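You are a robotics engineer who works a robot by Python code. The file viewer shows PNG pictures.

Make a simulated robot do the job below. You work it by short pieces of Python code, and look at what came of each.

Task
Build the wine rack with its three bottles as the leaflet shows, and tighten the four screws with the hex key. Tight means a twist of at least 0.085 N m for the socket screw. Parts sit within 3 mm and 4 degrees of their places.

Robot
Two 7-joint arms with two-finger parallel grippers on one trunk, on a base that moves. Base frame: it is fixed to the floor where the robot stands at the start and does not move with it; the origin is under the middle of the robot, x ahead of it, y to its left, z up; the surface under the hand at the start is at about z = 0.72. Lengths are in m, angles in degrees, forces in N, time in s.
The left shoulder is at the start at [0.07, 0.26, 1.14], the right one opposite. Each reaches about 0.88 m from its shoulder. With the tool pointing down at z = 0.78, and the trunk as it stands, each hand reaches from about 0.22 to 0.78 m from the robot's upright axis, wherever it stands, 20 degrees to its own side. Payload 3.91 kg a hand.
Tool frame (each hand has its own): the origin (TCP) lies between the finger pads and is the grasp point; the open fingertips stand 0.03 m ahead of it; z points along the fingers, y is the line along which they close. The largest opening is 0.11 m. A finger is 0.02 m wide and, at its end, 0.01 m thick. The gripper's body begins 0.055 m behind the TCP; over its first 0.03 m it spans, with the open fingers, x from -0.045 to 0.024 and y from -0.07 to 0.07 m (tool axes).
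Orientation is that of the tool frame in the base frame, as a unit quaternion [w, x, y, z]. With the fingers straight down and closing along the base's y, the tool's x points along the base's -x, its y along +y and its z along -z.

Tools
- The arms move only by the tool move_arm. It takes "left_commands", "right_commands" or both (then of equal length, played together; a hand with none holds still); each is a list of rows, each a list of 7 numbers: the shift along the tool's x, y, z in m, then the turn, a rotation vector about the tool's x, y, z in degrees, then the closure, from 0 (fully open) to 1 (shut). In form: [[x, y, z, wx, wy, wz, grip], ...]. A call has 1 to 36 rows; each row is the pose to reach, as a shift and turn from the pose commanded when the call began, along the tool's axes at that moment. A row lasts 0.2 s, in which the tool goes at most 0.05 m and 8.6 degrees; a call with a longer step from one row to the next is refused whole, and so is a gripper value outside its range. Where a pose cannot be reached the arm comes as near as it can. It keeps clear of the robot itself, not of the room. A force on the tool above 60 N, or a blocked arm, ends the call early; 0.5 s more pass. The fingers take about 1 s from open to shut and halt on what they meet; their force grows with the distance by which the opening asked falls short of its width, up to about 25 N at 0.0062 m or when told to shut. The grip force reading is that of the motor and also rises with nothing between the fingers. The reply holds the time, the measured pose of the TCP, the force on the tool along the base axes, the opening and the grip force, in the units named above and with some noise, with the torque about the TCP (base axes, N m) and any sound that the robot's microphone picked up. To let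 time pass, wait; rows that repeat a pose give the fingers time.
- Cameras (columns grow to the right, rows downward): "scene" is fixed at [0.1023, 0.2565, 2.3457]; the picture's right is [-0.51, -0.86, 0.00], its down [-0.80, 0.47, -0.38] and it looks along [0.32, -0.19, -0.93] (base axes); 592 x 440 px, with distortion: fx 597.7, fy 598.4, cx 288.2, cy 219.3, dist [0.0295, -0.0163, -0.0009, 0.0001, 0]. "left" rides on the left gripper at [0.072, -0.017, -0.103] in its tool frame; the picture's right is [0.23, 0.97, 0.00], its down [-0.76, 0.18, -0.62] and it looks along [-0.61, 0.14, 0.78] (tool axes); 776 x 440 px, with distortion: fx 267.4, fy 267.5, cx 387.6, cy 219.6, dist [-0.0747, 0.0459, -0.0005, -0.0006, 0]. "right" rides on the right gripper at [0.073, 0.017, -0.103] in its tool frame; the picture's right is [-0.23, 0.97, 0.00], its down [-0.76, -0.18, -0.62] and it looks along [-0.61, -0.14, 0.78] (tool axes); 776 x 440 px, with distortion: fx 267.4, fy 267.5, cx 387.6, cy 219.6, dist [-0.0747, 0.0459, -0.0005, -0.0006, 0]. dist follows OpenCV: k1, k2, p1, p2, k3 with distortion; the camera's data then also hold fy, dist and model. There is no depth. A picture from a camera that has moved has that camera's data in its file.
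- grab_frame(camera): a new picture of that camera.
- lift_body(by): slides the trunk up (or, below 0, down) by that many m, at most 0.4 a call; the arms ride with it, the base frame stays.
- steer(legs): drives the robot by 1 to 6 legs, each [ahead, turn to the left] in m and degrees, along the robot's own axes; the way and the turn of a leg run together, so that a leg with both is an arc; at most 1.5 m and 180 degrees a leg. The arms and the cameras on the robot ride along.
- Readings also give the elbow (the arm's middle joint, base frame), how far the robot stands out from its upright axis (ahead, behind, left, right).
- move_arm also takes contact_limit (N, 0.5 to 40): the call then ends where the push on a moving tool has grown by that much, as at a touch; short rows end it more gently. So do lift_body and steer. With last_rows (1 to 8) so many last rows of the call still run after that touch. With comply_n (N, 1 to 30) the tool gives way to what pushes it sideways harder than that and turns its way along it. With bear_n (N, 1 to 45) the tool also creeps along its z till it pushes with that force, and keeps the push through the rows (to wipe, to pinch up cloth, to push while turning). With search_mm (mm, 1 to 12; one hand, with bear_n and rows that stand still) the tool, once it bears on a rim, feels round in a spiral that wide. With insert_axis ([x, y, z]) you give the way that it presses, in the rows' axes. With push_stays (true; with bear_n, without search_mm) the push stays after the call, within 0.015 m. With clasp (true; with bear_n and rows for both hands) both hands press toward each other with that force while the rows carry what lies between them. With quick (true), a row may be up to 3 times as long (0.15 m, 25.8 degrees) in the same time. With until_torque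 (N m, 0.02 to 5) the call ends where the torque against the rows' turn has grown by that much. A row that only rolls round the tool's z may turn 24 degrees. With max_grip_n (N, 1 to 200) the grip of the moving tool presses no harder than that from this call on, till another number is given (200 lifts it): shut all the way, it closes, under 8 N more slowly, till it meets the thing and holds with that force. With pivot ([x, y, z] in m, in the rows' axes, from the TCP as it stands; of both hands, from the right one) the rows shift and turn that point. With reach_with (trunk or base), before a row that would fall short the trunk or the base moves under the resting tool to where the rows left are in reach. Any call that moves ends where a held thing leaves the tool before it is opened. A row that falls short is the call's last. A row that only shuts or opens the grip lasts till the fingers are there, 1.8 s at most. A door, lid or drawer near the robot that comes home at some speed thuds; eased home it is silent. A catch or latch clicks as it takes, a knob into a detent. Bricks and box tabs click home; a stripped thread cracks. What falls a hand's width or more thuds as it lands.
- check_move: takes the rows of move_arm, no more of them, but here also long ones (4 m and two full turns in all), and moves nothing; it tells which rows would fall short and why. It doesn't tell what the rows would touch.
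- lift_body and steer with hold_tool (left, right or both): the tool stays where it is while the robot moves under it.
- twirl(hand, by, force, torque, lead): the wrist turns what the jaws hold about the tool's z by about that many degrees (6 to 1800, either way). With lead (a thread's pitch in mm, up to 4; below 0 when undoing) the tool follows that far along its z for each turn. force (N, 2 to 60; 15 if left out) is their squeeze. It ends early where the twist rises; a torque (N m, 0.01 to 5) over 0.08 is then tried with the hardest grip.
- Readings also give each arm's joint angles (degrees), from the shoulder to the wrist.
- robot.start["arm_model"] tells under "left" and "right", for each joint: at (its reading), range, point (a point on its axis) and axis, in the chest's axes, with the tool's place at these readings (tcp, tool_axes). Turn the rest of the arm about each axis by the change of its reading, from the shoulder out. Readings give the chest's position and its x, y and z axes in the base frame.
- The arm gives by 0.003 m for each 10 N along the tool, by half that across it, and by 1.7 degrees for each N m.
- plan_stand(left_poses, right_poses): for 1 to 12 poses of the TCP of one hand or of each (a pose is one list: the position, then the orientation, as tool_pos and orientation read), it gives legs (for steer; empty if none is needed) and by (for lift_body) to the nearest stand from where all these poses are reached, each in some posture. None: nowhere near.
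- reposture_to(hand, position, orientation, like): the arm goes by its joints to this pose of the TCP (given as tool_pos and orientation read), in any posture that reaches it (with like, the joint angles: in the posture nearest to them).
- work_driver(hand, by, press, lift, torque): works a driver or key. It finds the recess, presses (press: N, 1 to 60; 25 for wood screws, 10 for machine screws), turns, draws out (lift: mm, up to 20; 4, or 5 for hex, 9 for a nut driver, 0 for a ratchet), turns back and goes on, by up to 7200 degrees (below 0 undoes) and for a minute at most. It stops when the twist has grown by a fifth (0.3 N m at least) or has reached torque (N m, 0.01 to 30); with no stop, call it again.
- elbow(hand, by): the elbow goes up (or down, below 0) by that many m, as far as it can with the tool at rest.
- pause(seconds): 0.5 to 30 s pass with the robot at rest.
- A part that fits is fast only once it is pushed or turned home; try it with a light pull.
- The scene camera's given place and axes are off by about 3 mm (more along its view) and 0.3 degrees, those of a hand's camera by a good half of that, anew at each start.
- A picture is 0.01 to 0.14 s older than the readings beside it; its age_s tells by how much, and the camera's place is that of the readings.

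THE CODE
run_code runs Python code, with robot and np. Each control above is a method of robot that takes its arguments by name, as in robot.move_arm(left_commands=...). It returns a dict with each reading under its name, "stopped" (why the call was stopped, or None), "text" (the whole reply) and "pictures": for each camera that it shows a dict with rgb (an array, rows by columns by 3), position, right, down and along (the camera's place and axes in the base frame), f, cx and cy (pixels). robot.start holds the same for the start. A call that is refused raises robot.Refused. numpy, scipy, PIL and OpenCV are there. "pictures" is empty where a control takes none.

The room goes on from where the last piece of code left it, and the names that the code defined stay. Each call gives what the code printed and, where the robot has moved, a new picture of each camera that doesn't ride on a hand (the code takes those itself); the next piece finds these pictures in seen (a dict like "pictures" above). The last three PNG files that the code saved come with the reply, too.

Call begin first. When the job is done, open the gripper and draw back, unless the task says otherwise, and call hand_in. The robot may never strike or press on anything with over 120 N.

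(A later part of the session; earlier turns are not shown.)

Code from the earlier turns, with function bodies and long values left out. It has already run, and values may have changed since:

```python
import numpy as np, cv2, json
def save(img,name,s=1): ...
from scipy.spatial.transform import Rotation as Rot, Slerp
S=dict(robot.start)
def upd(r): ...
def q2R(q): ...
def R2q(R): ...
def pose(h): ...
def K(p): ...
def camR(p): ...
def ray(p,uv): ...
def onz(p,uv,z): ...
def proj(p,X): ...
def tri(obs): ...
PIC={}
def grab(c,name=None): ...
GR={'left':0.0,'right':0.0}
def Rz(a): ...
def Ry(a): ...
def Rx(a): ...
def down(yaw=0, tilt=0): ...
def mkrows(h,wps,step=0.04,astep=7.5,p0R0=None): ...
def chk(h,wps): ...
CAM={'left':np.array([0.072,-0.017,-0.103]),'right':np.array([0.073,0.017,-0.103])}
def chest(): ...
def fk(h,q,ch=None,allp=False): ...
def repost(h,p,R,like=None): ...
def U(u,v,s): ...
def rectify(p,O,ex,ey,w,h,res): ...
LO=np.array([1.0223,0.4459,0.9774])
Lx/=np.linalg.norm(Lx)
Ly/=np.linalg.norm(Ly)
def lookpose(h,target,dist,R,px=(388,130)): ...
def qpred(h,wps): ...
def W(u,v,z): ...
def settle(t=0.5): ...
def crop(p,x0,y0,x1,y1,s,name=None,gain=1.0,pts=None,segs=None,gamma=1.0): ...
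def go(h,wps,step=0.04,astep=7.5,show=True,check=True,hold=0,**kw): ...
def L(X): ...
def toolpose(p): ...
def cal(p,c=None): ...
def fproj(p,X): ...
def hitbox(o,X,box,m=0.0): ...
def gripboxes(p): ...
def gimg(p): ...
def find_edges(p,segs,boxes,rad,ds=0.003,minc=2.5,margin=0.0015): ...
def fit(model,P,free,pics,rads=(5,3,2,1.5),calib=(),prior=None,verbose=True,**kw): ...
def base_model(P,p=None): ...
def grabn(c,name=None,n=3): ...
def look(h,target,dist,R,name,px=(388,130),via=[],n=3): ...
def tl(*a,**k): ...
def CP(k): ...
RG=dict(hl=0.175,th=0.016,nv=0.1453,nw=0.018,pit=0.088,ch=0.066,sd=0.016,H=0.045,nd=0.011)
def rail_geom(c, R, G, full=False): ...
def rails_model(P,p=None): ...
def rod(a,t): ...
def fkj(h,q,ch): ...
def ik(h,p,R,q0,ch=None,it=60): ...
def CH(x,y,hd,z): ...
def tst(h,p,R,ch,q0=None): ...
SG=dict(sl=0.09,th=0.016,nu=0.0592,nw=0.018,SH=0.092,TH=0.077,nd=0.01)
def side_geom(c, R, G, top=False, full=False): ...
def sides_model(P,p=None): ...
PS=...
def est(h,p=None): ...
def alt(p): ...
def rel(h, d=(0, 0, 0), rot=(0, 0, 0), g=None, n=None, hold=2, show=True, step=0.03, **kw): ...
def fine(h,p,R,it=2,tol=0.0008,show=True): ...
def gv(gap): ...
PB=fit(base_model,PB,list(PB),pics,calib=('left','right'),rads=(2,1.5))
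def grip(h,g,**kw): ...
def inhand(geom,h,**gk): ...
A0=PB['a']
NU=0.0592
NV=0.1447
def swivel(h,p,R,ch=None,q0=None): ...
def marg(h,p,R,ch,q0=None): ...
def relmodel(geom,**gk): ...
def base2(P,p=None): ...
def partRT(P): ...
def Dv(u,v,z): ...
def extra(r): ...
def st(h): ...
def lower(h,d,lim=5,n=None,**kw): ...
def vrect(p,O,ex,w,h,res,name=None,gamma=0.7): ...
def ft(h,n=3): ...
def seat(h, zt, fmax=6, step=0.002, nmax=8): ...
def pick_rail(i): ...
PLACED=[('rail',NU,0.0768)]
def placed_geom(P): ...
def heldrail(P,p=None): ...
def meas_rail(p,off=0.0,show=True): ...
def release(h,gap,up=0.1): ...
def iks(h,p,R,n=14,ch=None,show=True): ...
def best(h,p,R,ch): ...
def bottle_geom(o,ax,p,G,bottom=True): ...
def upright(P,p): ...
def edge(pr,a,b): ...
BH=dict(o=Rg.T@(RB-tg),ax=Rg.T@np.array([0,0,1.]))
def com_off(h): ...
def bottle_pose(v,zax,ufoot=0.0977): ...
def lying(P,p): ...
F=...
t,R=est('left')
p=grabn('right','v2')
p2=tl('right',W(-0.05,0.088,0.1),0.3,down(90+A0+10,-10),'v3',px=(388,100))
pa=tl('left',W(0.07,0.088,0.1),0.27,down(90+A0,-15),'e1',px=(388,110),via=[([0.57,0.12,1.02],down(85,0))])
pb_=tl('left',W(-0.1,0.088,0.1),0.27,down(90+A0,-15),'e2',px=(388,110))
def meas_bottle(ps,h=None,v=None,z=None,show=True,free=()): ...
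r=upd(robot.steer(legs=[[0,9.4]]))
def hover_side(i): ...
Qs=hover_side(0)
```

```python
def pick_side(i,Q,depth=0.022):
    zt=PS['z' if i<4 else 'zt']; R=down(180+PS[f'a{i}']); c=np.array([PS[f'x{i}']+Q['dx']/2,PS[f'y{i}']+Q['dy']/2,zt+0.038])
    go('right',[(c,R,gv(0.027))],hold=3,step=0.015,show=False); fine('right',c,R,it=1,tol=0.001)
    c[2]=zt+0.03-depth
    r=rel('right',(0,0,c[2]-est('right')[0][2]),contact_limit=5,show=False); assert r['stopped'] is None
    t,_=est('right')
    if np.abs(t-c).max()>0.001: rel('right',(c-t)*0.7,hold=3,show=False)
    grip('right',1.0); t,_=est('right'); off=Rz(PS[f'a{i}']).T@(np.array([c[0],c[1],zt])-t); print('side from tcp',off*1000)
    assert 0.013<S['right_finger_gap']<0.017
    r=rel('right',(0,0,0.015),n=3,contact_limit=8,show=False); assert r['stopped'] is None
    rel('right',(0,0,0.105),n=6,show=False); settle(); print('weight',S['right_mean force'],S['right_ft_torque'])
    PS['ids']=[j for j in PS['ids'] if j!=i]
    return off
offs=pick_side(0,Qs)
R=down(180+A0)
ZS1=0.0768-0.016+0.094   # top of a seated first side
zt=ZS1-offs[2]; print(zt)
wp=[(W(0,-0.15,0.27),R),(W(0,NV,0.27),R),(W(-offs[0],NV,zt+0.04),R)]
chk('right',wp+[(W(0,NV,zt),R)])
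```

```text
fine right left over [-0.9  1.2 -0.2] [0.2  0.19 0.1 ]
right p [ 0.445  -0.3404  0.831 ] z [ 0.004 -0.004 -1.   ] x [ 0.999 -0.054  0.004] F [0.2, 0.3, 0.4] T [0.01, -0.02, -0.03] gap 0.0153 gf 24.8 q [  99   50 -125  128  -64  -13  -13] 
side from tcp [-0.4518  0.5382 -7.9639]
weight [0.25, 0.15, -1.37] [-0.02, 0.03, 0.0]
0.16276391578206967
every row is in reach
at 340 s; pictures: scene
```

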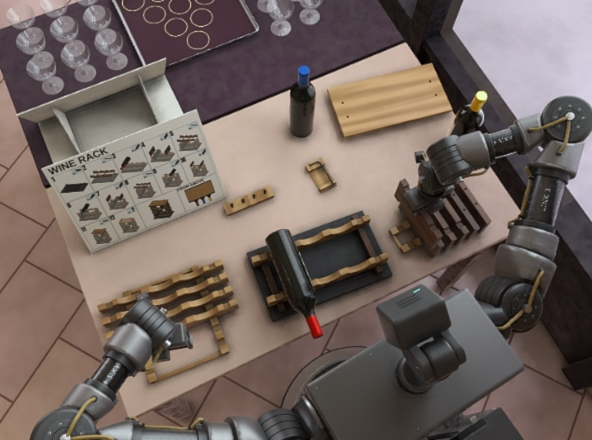

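```python
go('right',wp,hold=2,step=0.03); go('right',[(W(-offs[0],NV,zt+0.023),R)],hold=3,step=0.01,show=False); fine('right',W(-offs[0],NV,zt+0.022),R,it=1)
pl=tl('left',W(0,NV+0.01,0.09),0.25,down(270+A0-15,15),'v1',px=(388,130),via=[([0.5,0.3,0.98],down(200,0),0.0)])
def heldside(P,p=None):
    s,b=side_geom(*partRT(P),SG,top=P['top'],full=True); s2,b2=placed_geom(P); return s+s2,b+b2+P.get('occ',[])
def meas_side(pl,off,top=False,show=True):
    t,Rr=est('right'); pr=grabn('right','vr'); yaw=np.degrees(np.arctan2(Rr[1,0],Rr[0,0])); ims=[]; H=SG['TH'] if top else SG['SH']; res=[]
    Rp=Rr@down(180).T; eul=Rot.from_matrix(Rp).as_euler('ZXY',degrees=True); c=t+Rp@np.array([off[0],0,off[2]])
    for p in([pr,pl] if pl is not None else [pr]):
        own=p is pr
        P=dict(x=PB['x'],y=PB['y'],a=PB['a'],dz=0,px=c[0],py=c[1],pz=c[2],pa=eul[0],prx=eul[1],pry=eul[2],top=top,occ=[] if own else gripboxes(pr))
        if own: P=fit(lambda P,p:(placed_geom(P)[0],heldside(P)[1]),P,['x','y','dz'],[alt(p)],rads=(4,3,2,1.5),verbose=False)
        else: P=fit(heldside,P,['x','y','dz','px','py','pz'],[alt(p)],rads=(4,3,2,1.5),verbose=False)
        cc,R=partRT(P); out=[Rz(P['a']).T@(cc+R@np.array([s*NU,0,-H])-np.array([P['x'],P['y'],0.72+P['dz']])) for s in(1,-1)]
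        print('own ' if own else 'left','far',np.round(out[0]*1000,1),'near',np.round(out[1]*1000,1),'rack',np.round([P['x']-PB['x'],P['y']-PB['y'],P['dz']],4)*1000); res.append((out[0]+out[1])/2)
        ims.append(crop(cal(alt(p)),150,0,650,280,2,segs=heldside(P)[0],gamma=0.7))
    print('tcp',np.round(L(t)*1000,1),'euler',np.round(eul-[A0,0,0],2))
    if show: save(np.vstack(ims),'m.png')
    return res
res=meas_side(pl,offs)
```

```text
right p [0.52   0.0617 0.9238] z [-0.002  0.004 -1.   ] x [ 0.987 -0.161 -0.002] F [0.8, -0.9, -1.4] T [-0.02, -0.03, 0.0] gap 0.0153 gf 24.5 q [ 106  -12 -111   88  -66   16   20] 
fine right left over [-0.4  0.4  0.3] [ 0.36 -0.3   0.27]
v1 tcp [0.5422 0.1176 0.9377] err [1.9 4.6 3.1] [-1.47 -0.16  0.87] camdiff base [ 0.3 -0.  -0.4] rot [-0.08 -0.09 -0.07]
own  far [ 60.8 138.4  76.4] near [-57.5 142.2  79.3] rack [-1.8  1.   0.6]
left far [ 59.2 138.   76.7] near [-59.1 141.8  79.5] rack [-0.1  0.6 -0.3]
tcp [  2.5 139.3 180.4] euler [-1.86  0.87  1.38]
at 350 s; pictures: scene, m.png
```

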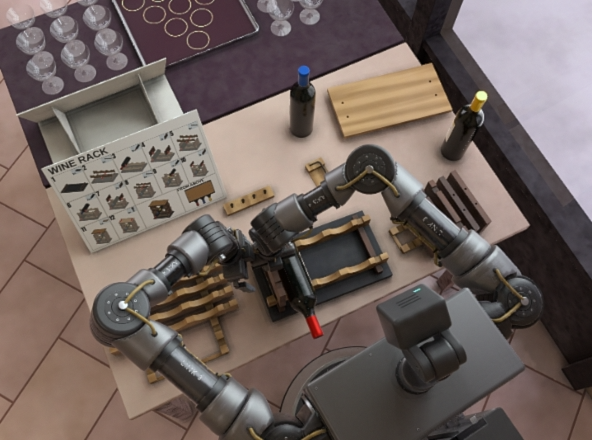

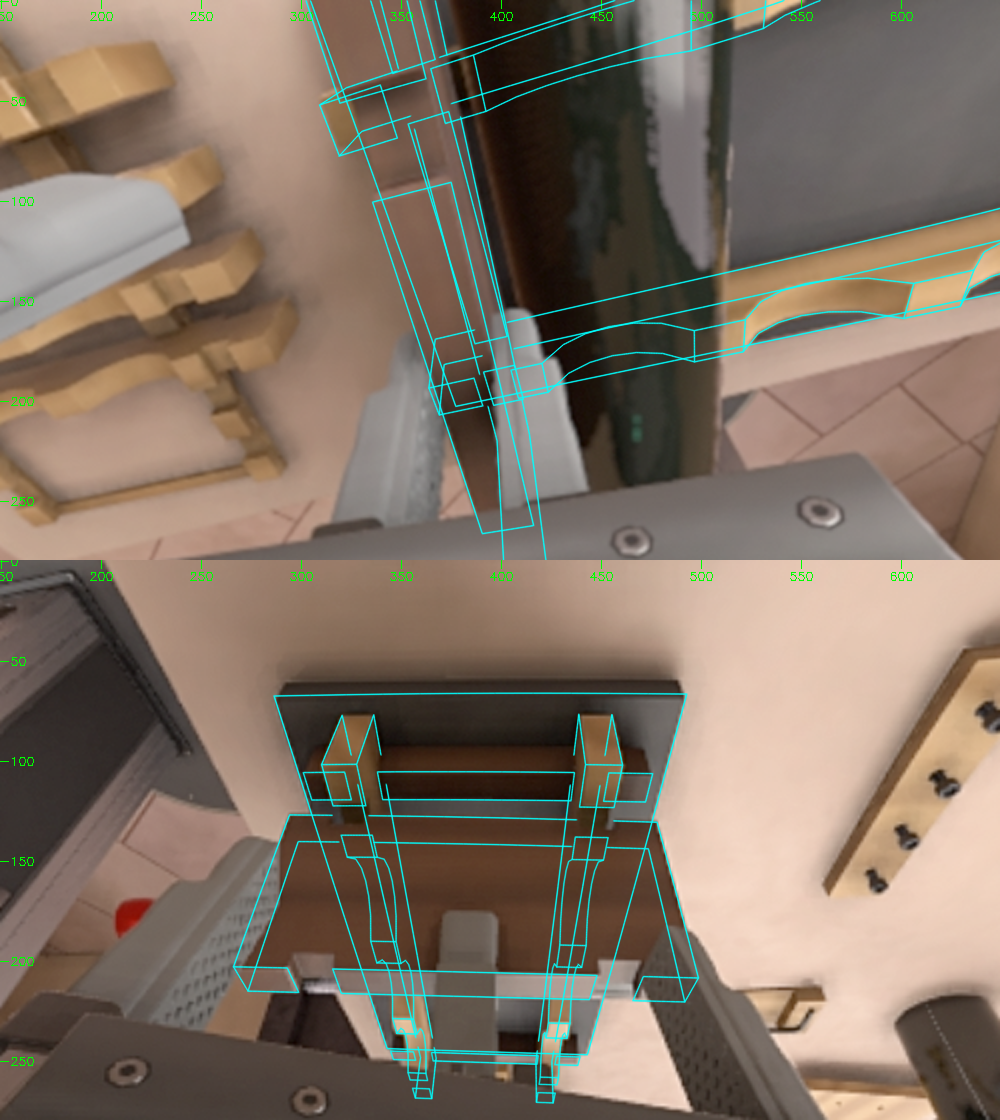

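```python
settle(); print(S['left_mean force'],S['right_mean force'])
rel('left',Dv(0,0.07,0.0),n=4); settle(); print(S['left_mean force'],S['right_mean force']); st('right')
pl=grabn('left','v1'); res=meas_side(pl,offs)
```

```text
[-2.38, 15.31, 6.87] [2.61, -15.71, -9.15]
left p [0.5516 0.1822 0.9363] z [-0.11  -0.236 -0.966] x [ 0.397  0.88  -0.26 ] F [-0.1, 0.1, 0.8] T [-0.01, 0.02, -0.02] gap 0.1096 gf 0.1 q [ 108   33 -117  108  -58   19   51] 
[-0.18, 0.0, 0.18] [-0.15, 0.34, -1.56]
right p [0.5238 0.0605 0.9042] z [-0.    -0.002 -1.   ] x [ 0.986 -0.167  0.   ] F [-0.4, -0.3, -2.4] T [-0.02, -0.02, -0.01] gap 0.0153 gf 24.8 q [ 104  -13 -114   87  -64   15   20] 
own  far [ 61.1 143.9  82.2] near [-57.3 144.5  82.2] rack [-1.2  0.1 -0.1]
left far [ 59.4 143.   81.3] near [-59.  143.6  81.3] rack [-0.9  0.3  1.1]
tcp [  1.1 144.4 184.1] euler [-0.29 -0.13 -0.01]
at 352 s; pictures: scene, m.png
```

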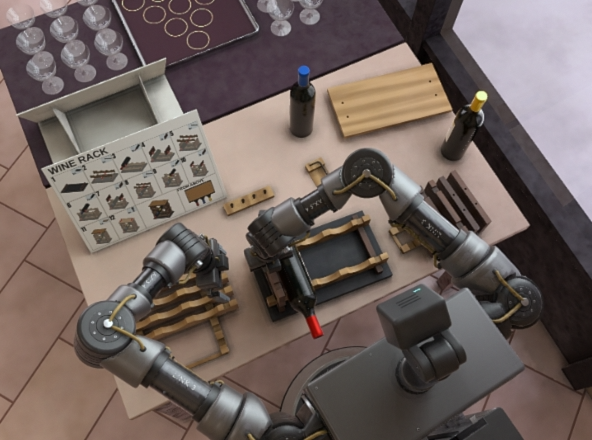

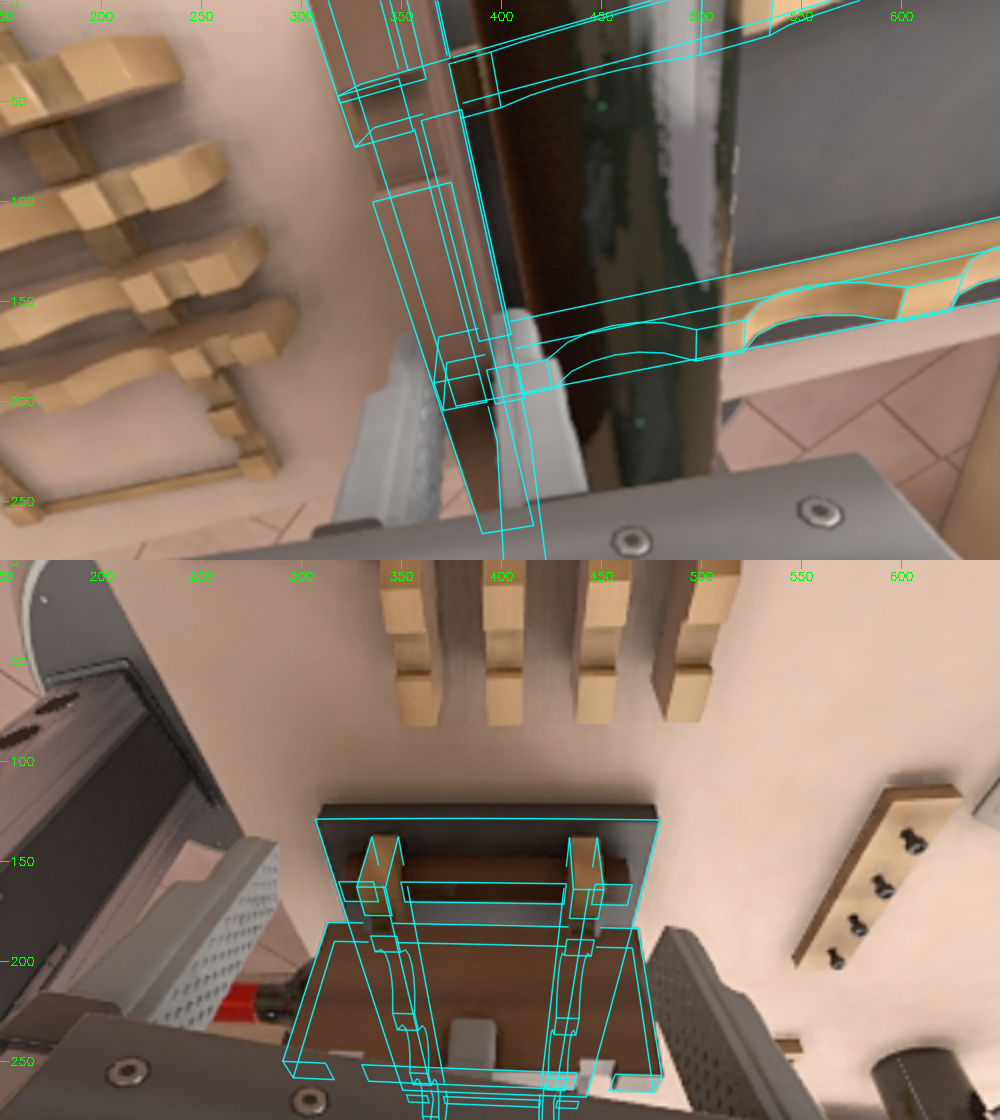

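```python
def spheres(h,p,R,gap,q=None):
    sp=[((0,s*(gap/2+0.007),z),0.012) for s in(1,-1) for z in(0.02,0,-0.02,-0.04)]
    sp+=[((x,y,-0.08),0.03) for x in(-0.022,0.002) for y in(-0.05,0,0.05)]+[((0,y,-0.11),0.045) for y in(-0.035,0.035)]
    sp+=[((0.075,CAM[h][1],-0.108),0.03),((0,0,-0.15),0.05),((0,0,-0.195),0.06)]
    C=np.array([p+R@np.array(c) for c,r in sp]); r=np.array([r for c,r in sp])
    if q is not None:
        P=fkj(h,q,chest())[3]; t=np.linspace(0,1,6)[:,None]
        C=np.vstack([C,P[5]+t*(P[3]-P[5]),P[3]+t[1:]*(P[1]-P[3])]); r=np.r_[r,[0.06]*5,0.08,[0.065]*5]
    return C,r
OBS={'blue':(np.array([0.916,-0.274,0.72]),np.eye(3),(-0.037,-0.037,0),(0.037,0.037,0.3)),'yellow':(np.array([0.609,-0.624,0.72]),np.eye(3),(-0.037,-0.037,0),(0.037,0.037,0.3)),
 'leaflet':(LO,np.array([Lx,Ly,np.cross(Lx,Ly)]).T,(0,0,0),(0.425,0.305,0.1)),'table':(np.array([0.69,-0.09,0.72]),Rz(-5),(-0.37,-0.62,-0.04),(0.37,0.62,0)),
 'window':(np.array([0.06,-0.85,0]),Rz(-5),(-2,-1,0),(2,0,3)),
 'rails':(np.array([0.6,0.336,0.72]),Rz(-8.9),(-0.07,-0.176,0),(0.07,0.176,0.054)),'sides':(np.array([0.44,-0.45,0.72]),Rz(-2.8),(-0.09,-0.1,0),(0.09,0.085,0.104))}
def boxd(C,r,b):
    X=(C-b[0])@b[1]; d=np.linalg.norm(np.maximum(np.maximum(np.array(b[2])-X,X-np.array(b[3])),0),axis=1); return (d-r).min()
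def clear(h,rows,ignore=()):
    o='left' if h=='right' else 'right'; Co,ro=spheres(o,*pose(o),S[o+'_finger_gap'],S[o+'_joint angles'])
    p0,R0_=pose(h); q=np.array(S[h+'_joint angles']); out={}; rb=placed_geom(dict(x=PB['x'],y=PB['y'],a=PB['a'],dz=0))[1]
    for row in rows:
        p=p0+R0_@np.array(row[:3]); R=R0_@Rot.from_rotvec(np.radians(row[3:6])).as_matrix()
        for k in range(3):
            pp,RR,J,_=fkj(h,q,chest()); q=q+np.degrees(J.T@np.linalg.solve(J@J.T+1e-3*np.eye(6),np.r_[p-pp,Rot.from_matrix(R@RR.T).as_rotvec()]))
        C,r=spheres(h,p,R,max(S[h+'_finger_gap'] if row[6]==GR[h] else 0,0.11*(1-row[6])),q)
        d={'other':(np.linalg.norm(C[:,None]-Co[None],axis=2)-r[:,None]-ro[None]).min(),'rack':min(boxd(C,r,b) for b in rb)}
        d.update({k:boxd(C,r,b) for k,b in OBS.items()})
        for k,v in d.items():
            if k not in ignore: out[k]=min(out.get(k,9),v)
    return out
def go(h,wps,step=0.04,astep=7.5,show=True,check=True,hold=0,ignore=(),margin=0.012,**kw):
    if isinstance(wps,tuple): wps=[wps]
    rows=mkrows(h,wps,step,astep); rows+= [rows[-1]]*hold
    assert len(rows)<=36,len(rows)
    if check:
        c=robot.check_move(**{h+'_commands':rows})
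        if 'every row is in reach' not in c['text']: raise RuntimeError(c['text'])
        bad={k:round(float(v),3) for k,v in clear(h,rows,ignore).items() if v<(margin if k!='other' else max(margin,0.02))}
        if bad: raise RuntimeError('too close '+str(bad))
    r=upd(robot.move_arm(**{h+'_commands':rows},**kw)); GR[h]=rows[-1][6]
    if show or r['stopped']: st(h)
    extra(r)
    return r
print(clear('left',[[0,0,0,0,0,0,0]]))
rel('right',Dv(-0.0008,0.0008,-0.003),rot=(0,0,0.25),hold=3,show=False)
pl=grabn('left','v1'); res=meas_side(pl,offs,show=False)
F,T=seat('right',0,nmax=13)
pl=grabn('left','v1'); res=meas_side(pl,offs)
```

```text
{'other': np.float64(0.014645431013395355), 'rack': np.float64(0.12223344527955439), 'blue': np.float64(0.458067864999144), 'yellow': np.float64(0.7184259590187035), 'leaflet': np.float64(0.2913165551674607), 'table': np.float64(0.18491396326435167), 'window': np.float64(1.0243886222288747), 'rails': np.float64(0.13098889663457644), 'sides': np.float64(0.5228036045659737)}
own  far [ 58.7 143.4  77.9] near [-59.7 142.9  78. ] rack [0.  1.6 2. ]
left far [ 58.5 144.6  78.7] near [-59.9 144.1  78.8] rack [-0.8  0.7  1.1]
tcp [ -0.2 144.9 181.8] euler [ 0.25 -0.1   0.04]
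tcp [ -0.5 145.5 179.3] F [-0.   0.2 -2. ] T [ 0.01  0.01 -0.03]
tcp [  0.  145.8 177.6] F [-0.3 -0.1 -1.4] T [ 0.    0.05 -0.02]
tcp [ -0.5 146.  175.8] F [ 0.2  0.3 -1.8] T [ 0.04 -0.05 -0.01]
tcp [ -1.3 146.4 173.5] F [ 0.1 -0.1 -2. ] T [ 0.02  0.03 -0.02]
tcp [ -0.6 146.3 171.3] F [ 2.2 -0.4  0.4] T [-0.03 -0.09  0.02]
tcp [ -0.2 145.6 169.9] F [ 2.4 -0.4 -0.9] T [ 0.01 -0.14 -0.01]
tcp [ -0.3 145.9 167.9] F [ 1.9 -0.  -1.6] T [ 0.03 -0.13 -0.03]
tcp [ -0.  145.9 166.3] F [ 0.2 -0.4 -1.9] T [-0.02 -0.02 -0.01]
tcp [ -0.2 146.4 165.3] F [-0.1 -0.5  3.1] T [ 0.01 -0.02 -0.04]
tcp [ -0.2 146.5 165.3] F [-0.2 -1.1  7.4] T [-0.04 -0.05  0.  ]
own  far [ 60.6 146.1  63.6] near [-57.8 145.7  63.4] rack [-1.8  0.7 -0.2]
left far [ 60.2 148.6  63.8] near [-58.2 148.3  63.5] rack [-1.2  0.5  1. ]
tcp [ -0.2 146.5 165.3] euler [ 0.18 -0.08 -0.11]
at 365 s; pictures: scene, m.png
```

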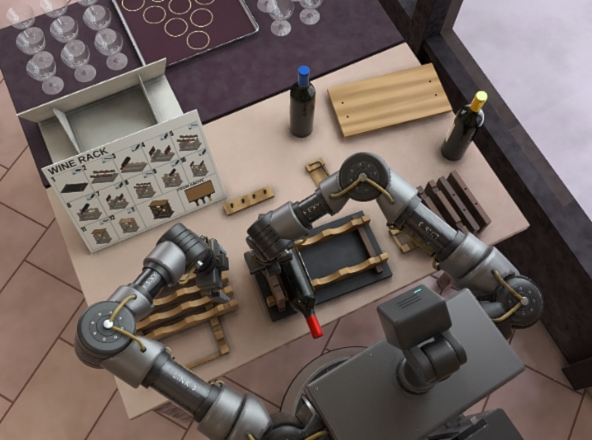

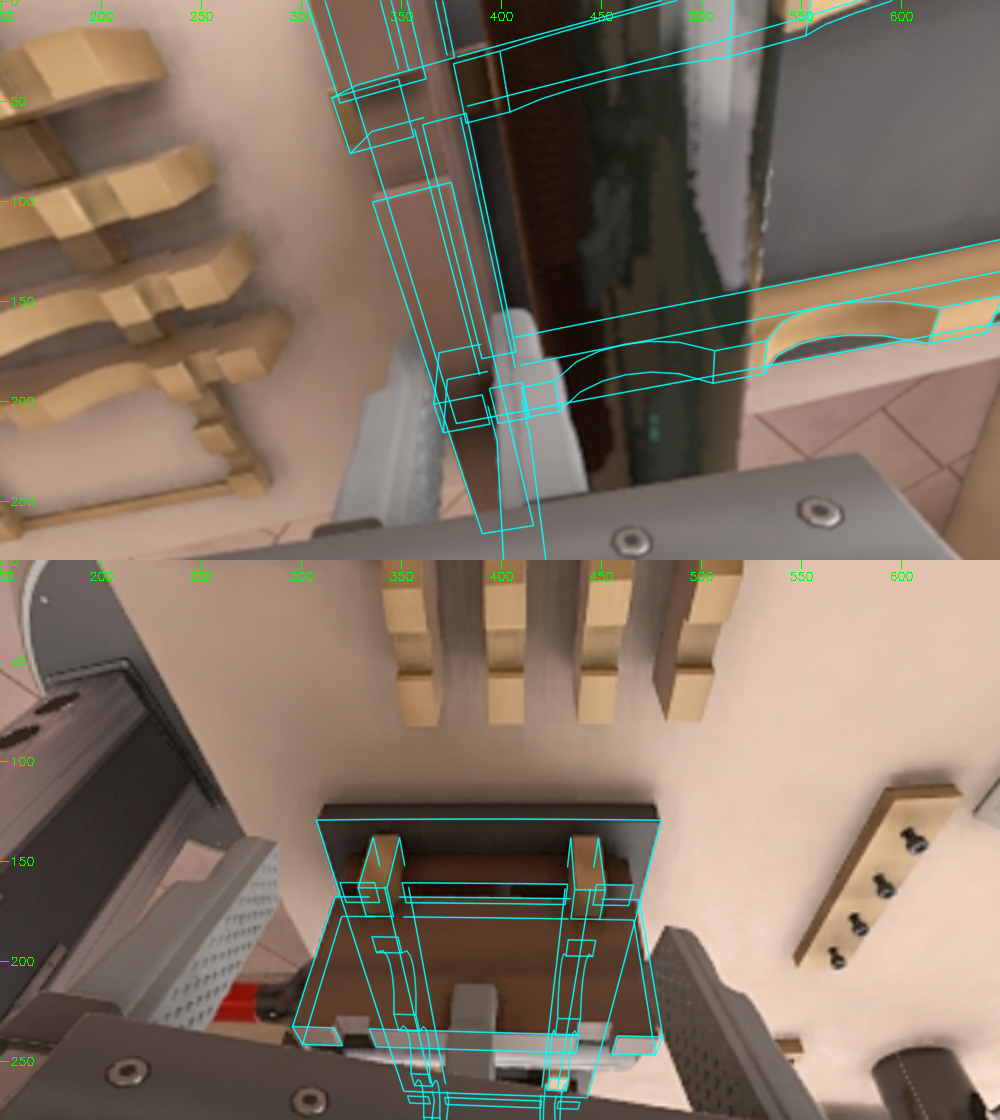

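```python
SG.update(SH=0.0955,TH=0.0794)
ZR=[0.0776,0.1866,0.2956]; ZS=[0.1571,0.2661,0.3590]
PLACED[:]=[('rail',NU,ZR[0]),('rail',-NU,ZR[0]),('bottle',0.0884,0.0965)]
rel('left',Dv(0,0.06,0.04),show=False)
release('right',0.028,0.09)
PLACED.append(('side',NV,ZS[0]))
Qs=hover_side(1)
assert max(abs(Qs['dx']),abs(Qs['dy']))<0.003
OBS.pop('sides')
offs=pick_side(1,Qs)
def carry_side(v,lev,offs,zc=None):
    R=down(180+A0); zt=ZS[lev]-offs[2]; t,_=est('right'); zc=zc or max(t[2]-0.72,zt+0.06)
    go('right',[([t[0],t[1],0.72+zc],pose('right')[1]),(W(0,v,zc),R),(W(-offs[0],v,zt+0.04),R)],hold=2,step=0.03,show=False)
    go('right',[(W(-offs[0],v,zt+0.023),R)],hold=3,step=0.01,show=False); fine('right',W(-offs[0],v,zt+0.021),R,it=2)
    return zt
zt=carry_side(-NV,0,offs); print(zt)
res=meas_side(None,offs)
```

```text
right p [0.5222 0.063  0.8853] z [-0.    -0.002 -1.   ] x [ 0.987 -0.159  0.   ] F [-0.3, -0.1, 0.1] T [0.03, 0.03, -0.02] gap 0.0284 gf 0.0 q [ 102  -14 -115   86  -63   14   19] 
n [348] med [0.3]
{'dx': (0.0005, 0.0001), 'dy': (0.0, 0.0001), 'dz': (0.0002, 0.0001)}
fine right left over [0.7 0.6 0.4] [-0.12 -0.03 -0.01]
right p [ 0.4433 -0.3798  0.8318] z [ 0.     0.002 -1.   ] x [ 0.999 -0.048 -0.   ] F [-0.1, 0.6, -0.7] T [0.02, 0.0, -0.02] gap 0.0154 gf 25.3 q [ 101   57 -125  127  -66  -10  -21] 
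side from tcp [-0.252   0.1397 -8.4019]
weight [0.02, 0.37, -1.59] [-0.02, 0.0, 0.0]
fine right left over [ 0.8 -0.3 -0.1] [-0.01  0.07 -0.01]
0.165501908424843
own  far [  56.8 -145.1   83.2] near [ -61.6 -145.2   83. ] rack [ 1.8  0.4 -0.3]
tcp [  -0.6 -144.5  186.6] euler [ 0.01  0.02 -0.07]
at 391 s; pictures: scene, m.png
```

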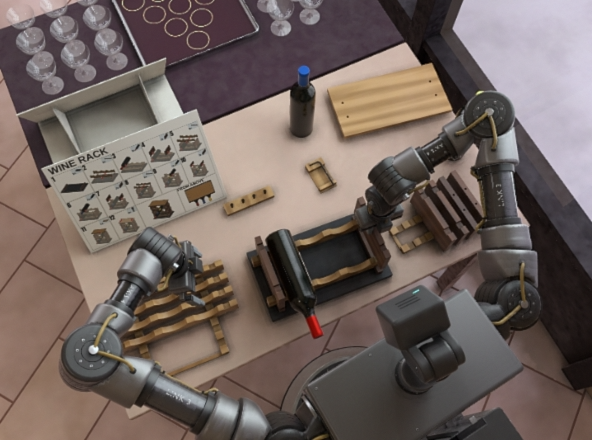

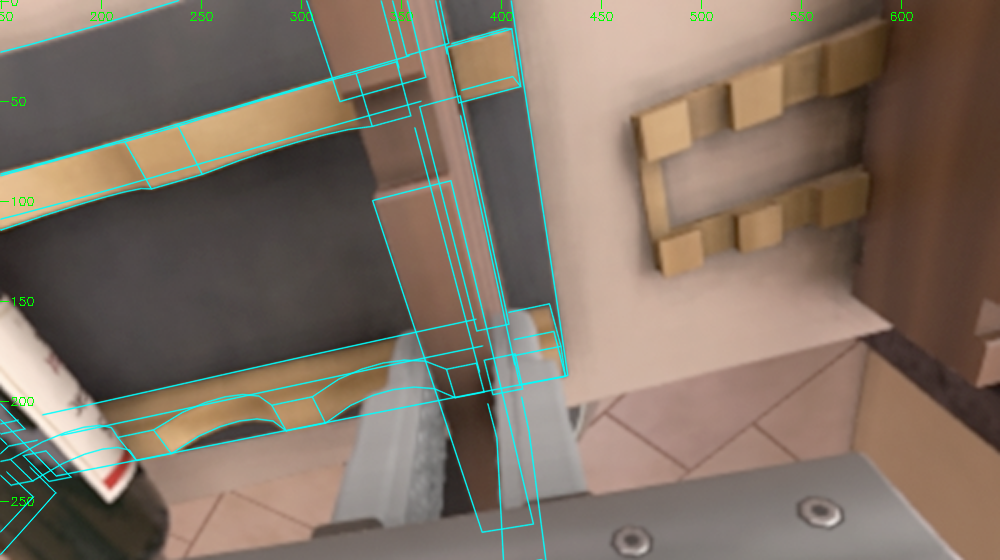

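```python
def rackfit(ps,extra_boxes=[],free=('x','y','a','dz'),**kw):
    P=dict(x=PB['x'],y=PB['y'],a=PB['a'],dz=0)
    def m(P,p):
        s,b=placed_geom(P); return s,b+extra_boxes
    return fit(m,P,list(free),[alt(p) for p in ps],rads=(4,3,2,1.5),**kw)
t,Rr=est('right'); sb=side_geom(t+[0,0,offs[2]],Rz(A0),SG)[1]
rackfit([PIC['vr']],sb)
pl=tl('left',W(0,0.05,0.08),0.33,down(270+A0-15,0),'v1',px=(388,120))
P=rackfit([pl],sb+gripboxes(PIC['vr']))
crop(cal(alt(pl)),150,0,650,280,3,'m.png',segs=placed_geom(P)[0],gamma=0.7);
```

```text
n [490] med [0.45]
{'x': (0.5009, 0.0001), 'y': (-0.0814, 0.0001), 'a': (-9.44, 0.0336), 'dz': (-0.0003, 0.0001)}
v1 tcp [ 0.5149 -0.0019  1.0123] err [2.5 2.5 1.6] [-0.13 -0.22  0.08] camdiff base [ 0.5 -0.5  0.2] rot [ 0.    0.13 -0.05]
n [796] med [0.31]
{'x': (0.4988, 0.0001), 'y': (-0.0814, 0.0), 'a': (-9.46, 0.0261), 'dz': (0.0014, 0.0002)}
at 395 s; pictures: scene, m.png
```

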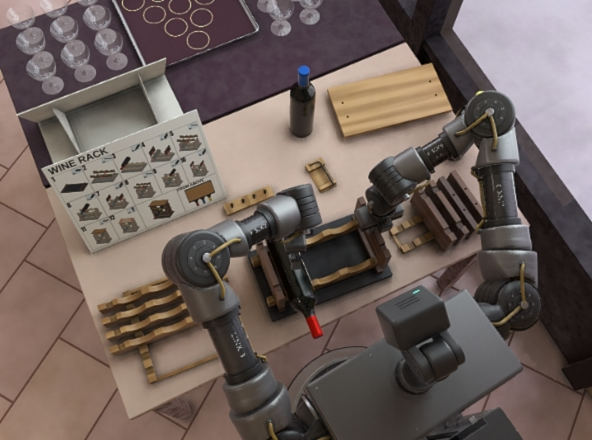

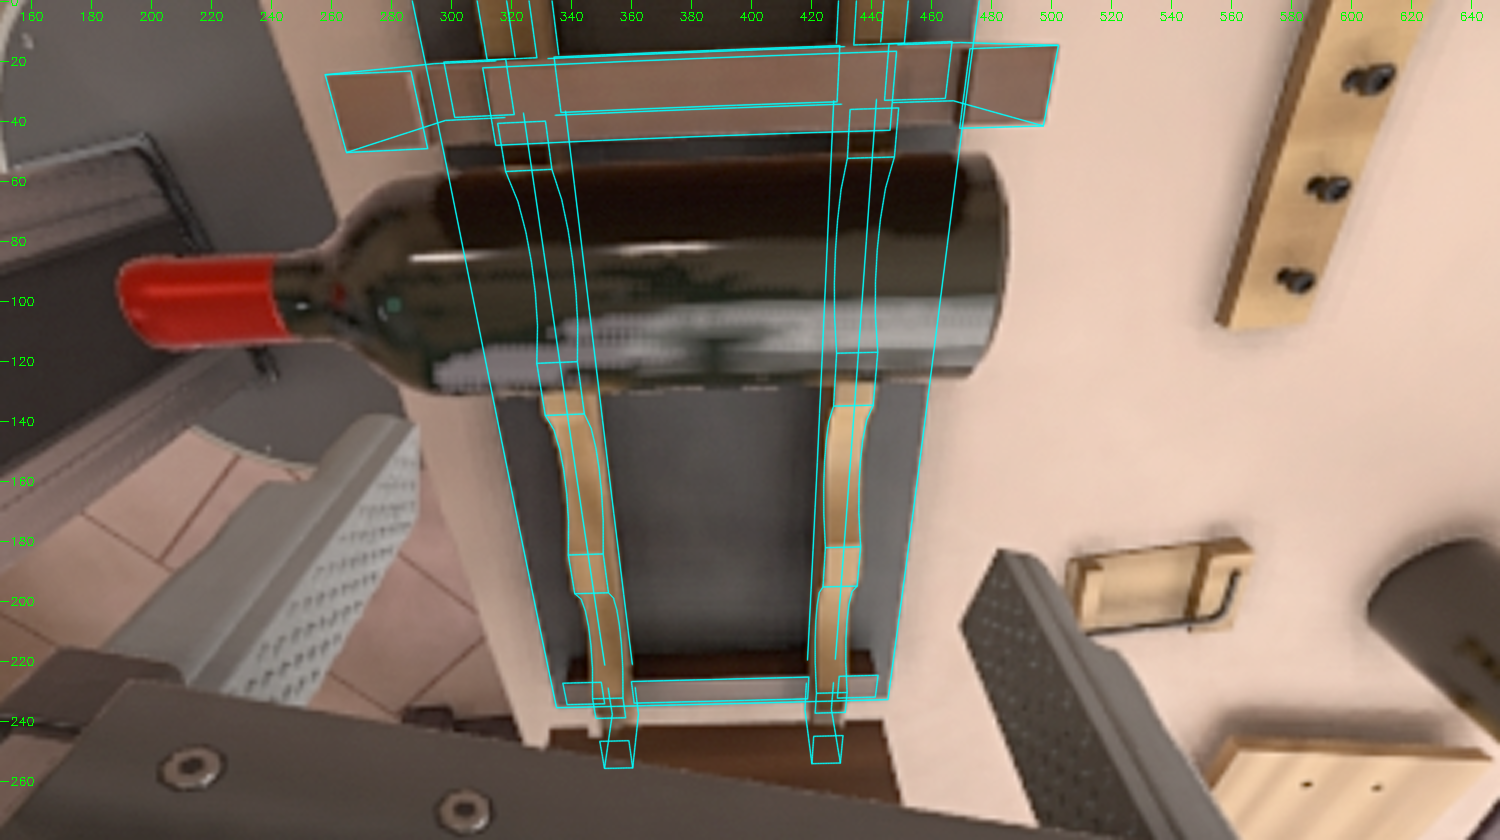

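```python
go('left',[([0.52,0.3,1.0],down(255,0))],show=False)
def align_side(v,offs,top=False,it=3,dz=0.0015):
    for i in range(it):
        res=meas_side(None,offs,top,show=False); e=np.array([0.0002-res[0][0],v-res[0][1],0])
        if np.abs(e).max()<0.0007: return True
        rel('right',Dv(*e)*0.9-[0,0,dz*(i==0)],hold=3,show=False)
    return False
print(align_side(-NV,offs))
F,T=seat('right',0,nmax=14)
res=meas_side(None,offs)
```

```text
own  far [  56.9 -145.8   82.8] near [ -61.5 -145.9   82.7] rack [ 1.3 -0.2 -0.2]
tcp [  -0.8 -145.9  186.5] euler [ 0.02  0.03 -0.05]
own  far [  59.  -144.7   81.1] near [ -59.4 -144.8   81. ] rack [ 1.   0.3 -0.1]
tcp [   0.9 -144.4  184.9] euler [ 0.05  0.03 -0.04]
True
tcp [   2.  -144.8  183.1] F [ 0.3 -0.1 -1.2] T [-0.01  0.01  0.02]
tcp [   1.9 -145.3  181.8] F [-0.3  0.  -1.7] T [-0.01 -0.01  0.03]
tcp [   2.3 -144.2  178.7] F [-0.2  0.  -1.4] T [ 0.02 -0.02 -0.01]
tcp [   2.2 -143.7  177.4] F [-0.  -0.  -1.5] T [ 0.   -0.02  0.02]
tcp [   1.1 -144.   174.7] F [-0.1 -0.3 -1.9] T [-0.01 -0.    0.02]
tcp [   1.8 -144.5  173.9] F [ 0.4 -0.3 -2. ] T [-0.01 -0.    0.  ]
tcp [   1.6 -143.9  170.7] F [ 0.1  0.3 -1.9] T [-0.    0.01  0.  ]
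tcp [   1.9 -144.   169.2] F [-0.4 -0.1 -1.5] T [ 0.03  0.08 -0.01]
tcp [   2.  -144.2  167.5] F [-0.6  0.1 -1.5] T [-0.04  0.06 -0.03]
tcp [   1.8 -144.1  167. ] F [-0.6 -0.4  2.8] T [-0.02  0.03  0.01]
tcp [   2.9 -143.7  166. ] F [-0.3 -1.1  8.3] T [-0.07  0.07 -0.04]
own  far [  59.7 -144.3   62.6] near [ -58.7 -144.4   62.6] rack [ 2.2  0.2 -0.5]
tcp [   2.9 -143.7  166. ] euler [ 0.04 -0.09 -0.01]
at 411 s; pictures: scene, m.png
```

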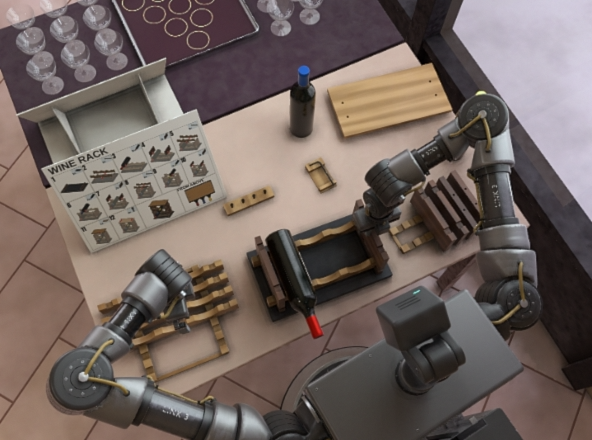

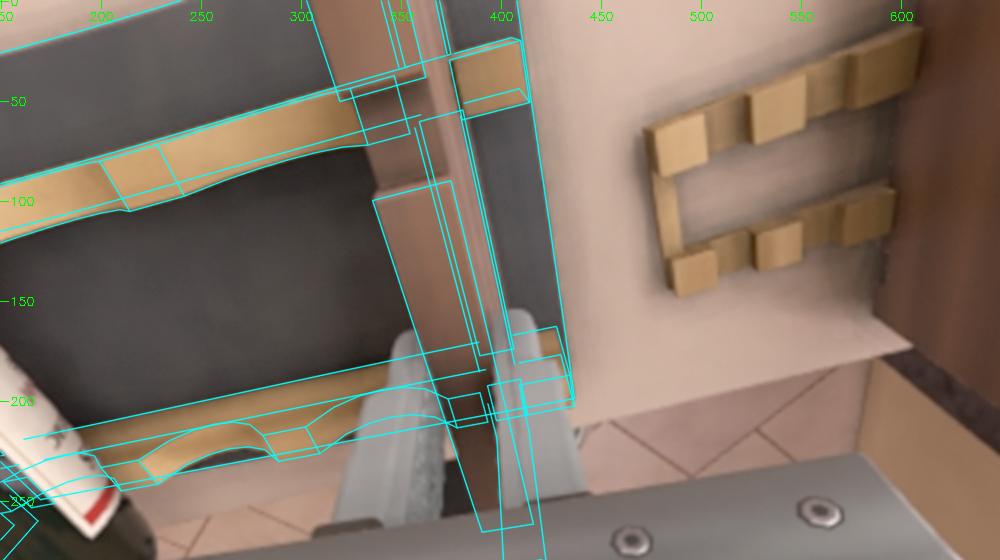

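```python
release('right',0.028,0.1); PLACED.append(('side',-NV,ZS[0]))
OBS['sides']=(np.array([0.44,-0.48,0.72]),Rz(-2.8),(-0.09,-0.07,0),(0.09,0.07,0.104))
go('right',[([0.5,-0.3,1.05],down(150,0),0.0)],show=False)
r=upd(robot.steer(legs=[[0,-9.4]])); print(r['stopped'],S['robot x, y, heading'],S['chest position']); settle()
railsbox=OBS.pop('rails')
off=pick_rail(3)
OBS['rails']=railsbox
def carry_rail(u,lev,off):
    R=down(270+A0); zt=ZR[lev]-off[2]; t,Rr=est('left'); zc=zt+0.08
    go('left',[([t[0],t[1],0.72+zc],Rr),(W(u,0.2,zc),R)],hold=0,step=0.03,show=False)
    go('left',[(W(u,-off[1],zc),R),(W(u,-off[1],zt+0.045),R)],hold=2,step=0.03,show=False)
    go('left',[(W(u,-off[1],zt+0.026),R)],hold=3,step=0.01,show=False); fine('left',W(u,-off[1],zt+0.024),R,it=2)
    return zt
zt=carry_rail(NU,1,off); print(zt)
p=tl('right',W(NU-0.01,-0.125,0.165),0.24,down(110,10),'v1',px=(388,135))
P,out=meas_rail(p,off[1])
```

```text
right p [ 0.4778 -0.2238  0.8853] z [ 0. -0. -1.] x [ 0.987 -0.163  0.   ] F [-0.5, 0.4, 0.7] T [0.0, -0.03, 0.01] gap 0.0283 gf 0.0 q [ 105   31 -118  127  -66   -2   13] 
None [0.0597, -0.0078, -9.1] [0.0604, -0.0089, 1.1734]
n [272] med [0.25]
{'dx': (0.0008, 0.0001), 'dy': (-0.0017, 0.0001), 'dz': (0.0003, 0.0002)}
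fine left left over [-0.2  0.7  1.7] [-0.04 -0.2  -0.14]
left p [0.5407 0.3454 0.7649] z [-0.006  0.    -1.   ] x [ 0.152  0.988 -0.   ] F [-0.2, -0.6, 0.2] T [0.05, -0.01, -0.06] gap 0.0158 gf 25.5 q [  91   59 -124  109  -59  -10   47] 
rail from tcp [-0.0966 -0.3738  8.2998]
weight [0.27, 0.19, -1.16]
fine left left over [-0.  -1.3  0.1] [-0.06  0.32  0.06]
0.17830015651950548
v1 tcp [ 0.5349 -0.2423  1.0019] err [-0.7  1.2 -0.5] [-0.08  0.29 -0.1 ] camdiff base [ 0.6 -2.1  0.5] rot [ 0.19 -0.03  0.01]
left end [ 59.9 145.  162.8] right end [  57.1 -144.3  162.8] tcp in rack [ 59.    1.8 202.1] tool yaw -9.47 rack 0.4997 -0.0815 -9.18
at 442 s; pictures: scene, m.png
```

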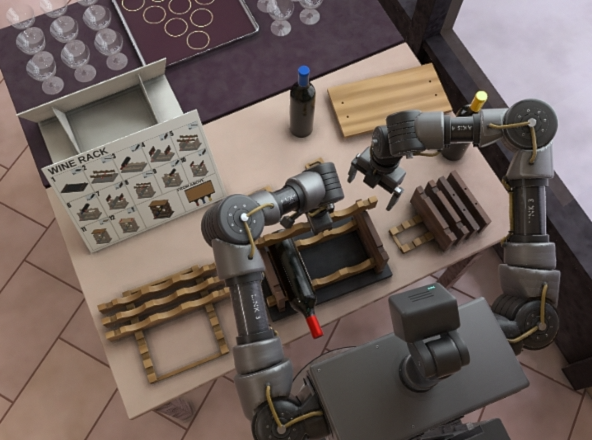

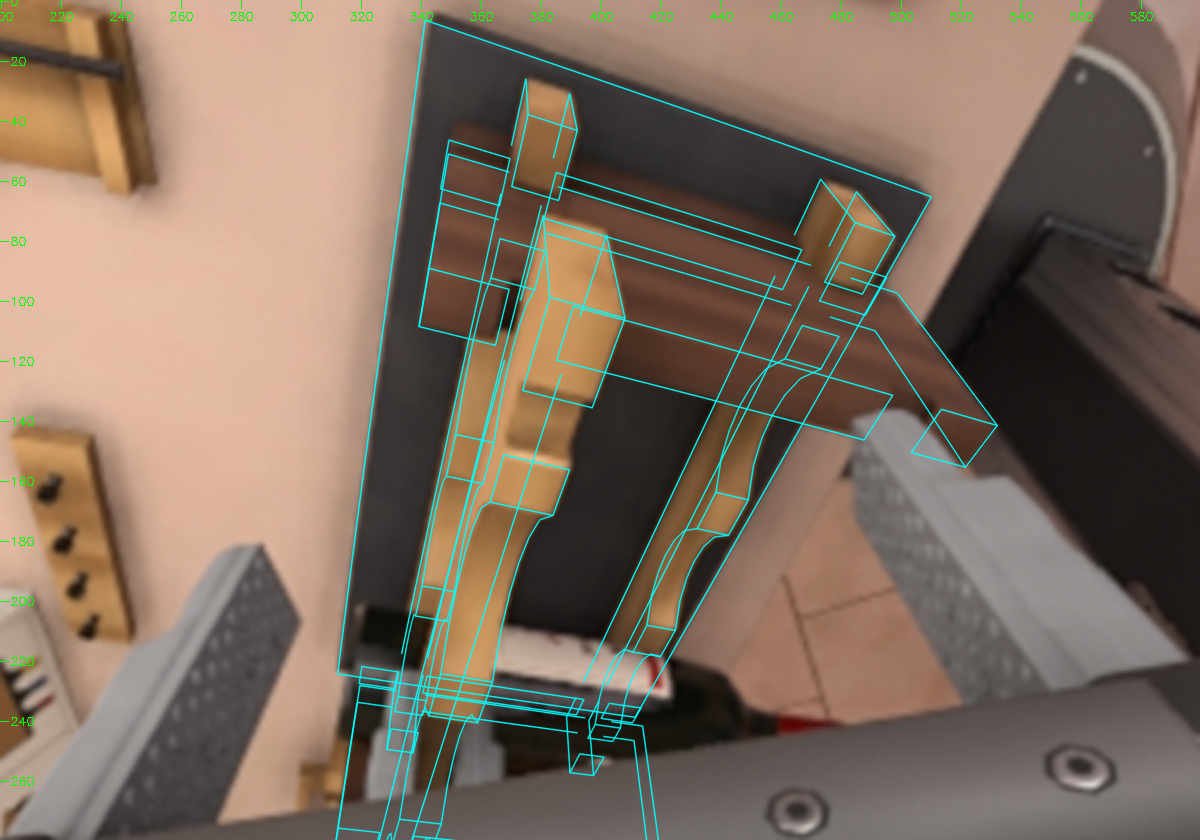

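```python
def own_rail(off,show=False):
    t,Rr=est('left'); p=grabn('left','vo'); Rp=Rr@down(270).T; c=t+Rp@np.array([0,off[1],off[2]]); hb=rail_geom(c,Rp,RG)[1]
    hb=[(b[0],b[1],np.array(b[2])-0.002,np.array(b[3])+0.002) for b in hb]
    P=rackfit([p],hb,verbose=False)
    out=[Rz(P['a']).T@(c+Rp@np.array([0,s*NV,-RG['H']])-np.array([P['x'],P['y'],0.72+P['dz']])) for s in(1,-1)]
    print('own: left end',np.round(out[0]*1000,1),'right end',np.round(out[1]*1000,1),'rack',round(P['x'],4),round(P['y'],4),round(P['a'],2))
    if show: crop(cal(alt(p)),100,0,700,280,2,'m2.png',segs=placed_geom(P)[0])
    return out
def align_rail(u,off,it=3):
    for i in range(it+1):
        P,o1=meas_rail(grabn('right','v2'),off[1],show=False); o2=own_rail(off,i==0)
        ul=o2[0][0]; ur=(o1[1][0]+o2[1][0])/2; v=(o1[0][1]+o1[1][1])/2
        e=np.array([u-(ul+ur)/2,-v,0]); yaw=np.degrees((ul-ur)/(2*NV))
        print('  e',np.round(e*1000,1),'yaw',round(yaw,2))
        if np.abs(e).max()<0.0008 and abs(yaw)<0.25: return True
        if i<it: rel('left',Dv(*e)*0.9-[0,0,0.001*(i==0)],rot=(0,0,yaw*0.8 if abs(yaw)>0.25 else 0),hold=3,show=False)
    return False
print(align_rail(NU,off))
```

```text
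left end [ 60.  145.1 162.7] right end [  57.1 -144.3  162.7] tcp in rack [ 59.    1.8 202.1] tool yaw -9.47 rack 0.4997 -0.0815 -9.18
own: left end [ 58.8 143.8 164. ] right end [  58.5 -145.6  163.3] rack 0.5 -0.0794 -9.42
  e [ 0.9 -0.4  0. ] yaw 0.19
left end [ 60.8 144.4 161.1] right end [  58.1 -145.   161.1] tcp in rack [ 60.   -0.3 200.3] tool yaw -9.45 rack 0.4997 -0.0815 -9.17
own: left end [ 60.  143.5 163.1] right end [  59.7 -145.9  162.5] rack 0.4995 -0.0812 -9.4
  e [-0.2  0.3  0. ] yaw 0.21
True
at 443 s; pictures: scene, m2.png
```

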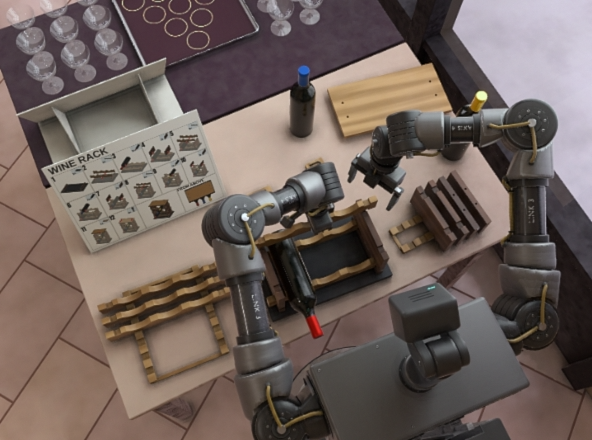

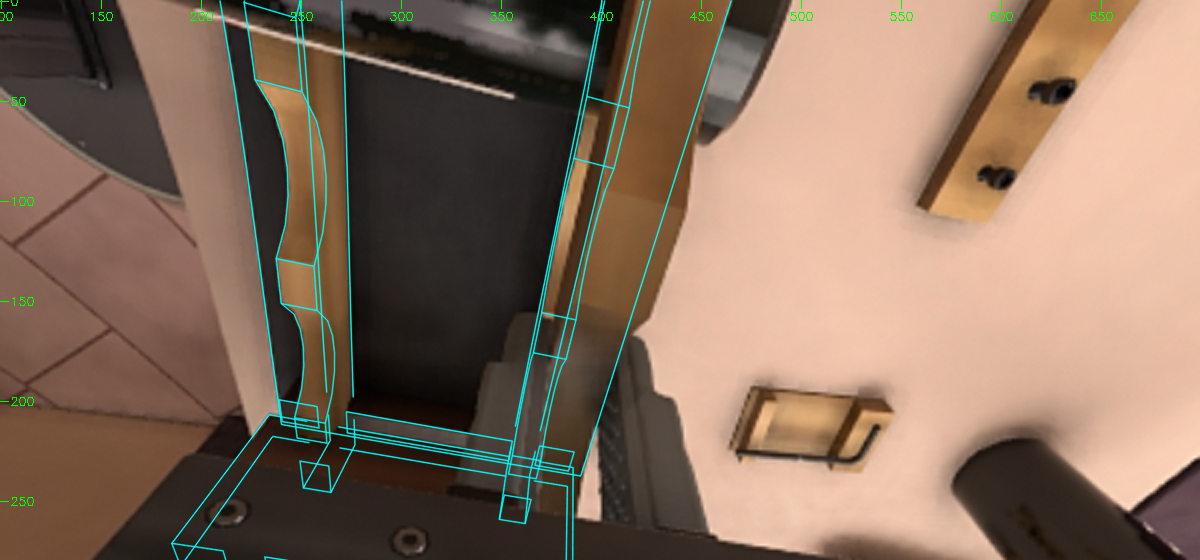

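```python
F,T=seat('left',0,nmax=15); print('want',zt)
P,out=meas_rail(grabn('right','v2'),off[1])
```

```text
tcp [ 59.9  -0.4 198.7] F [ 0.1  0.1 -1.2] T [-0.04 -0.03 -0.01]
tcp [ 59.3  -0.2 197.2] F [ 0.   0.2 -1.5] T [-0.01 -0.01  0.01]
tcp [ 59.7  -0.2 194.6] F [ 0.1 -0.3 -1.3] T [-0.    0.02 -0.02]
tcp [ 60.7  -1.1 193.8] F [ 0.1 -0.1 -1.3] T [-0.04  0.03 -0.01]
tcp [ 60.9  -0.4 190.4] F [ 0.4  0.3 -1.9] T [-0.01  0.02  0.  ]
tcp [ 60.6  -0.5 189.5] F [-0.3  0.2 -1.3] T [0.   0.04 0.04]
tcp [ 60.5  -0.  186.9] F [ 0.1 -0.1 -1.6] T [-0.    0.01 -0.01]
tcp [ 60.7  -0.6 185.5] F [-0.1  0.2 -1.3] T [ 0.06 -0.    0.09]
tcp [ 59.8   0.1 183.7] F [-0.1  0.4 -1.7] T [ 0.   -0.01  0.01]
tcp [ 60.5  -0.9 180.8] F [ 0.2  0.1 -1.6] T [ 0.01  0.04 -0.01]
tcp [ 59.7  -0.1 179.8] F [ 0.6  0.5 -0.3] T [ 0.14 -0.06  0.01]
tcp [ 59.5   0.1 179.3] F [0.4 0.8 3.6] T [-0.    0.02 -0.02]
tcp [ 59.5   0.4 179.2] F [-0.5  2.1  7.6] T [-0.    0.02  0.02]
want 0.17830015651950548
left end [ 60.3 144.7 140.3] right end [  58.6 -144.7  140.3] tcp in rack [ 59.5   0.4 179.2] tool yaw -9.36 rack 0.4997 -0.0814 -9.28
at 459 s; pictures: scene, m.png
```

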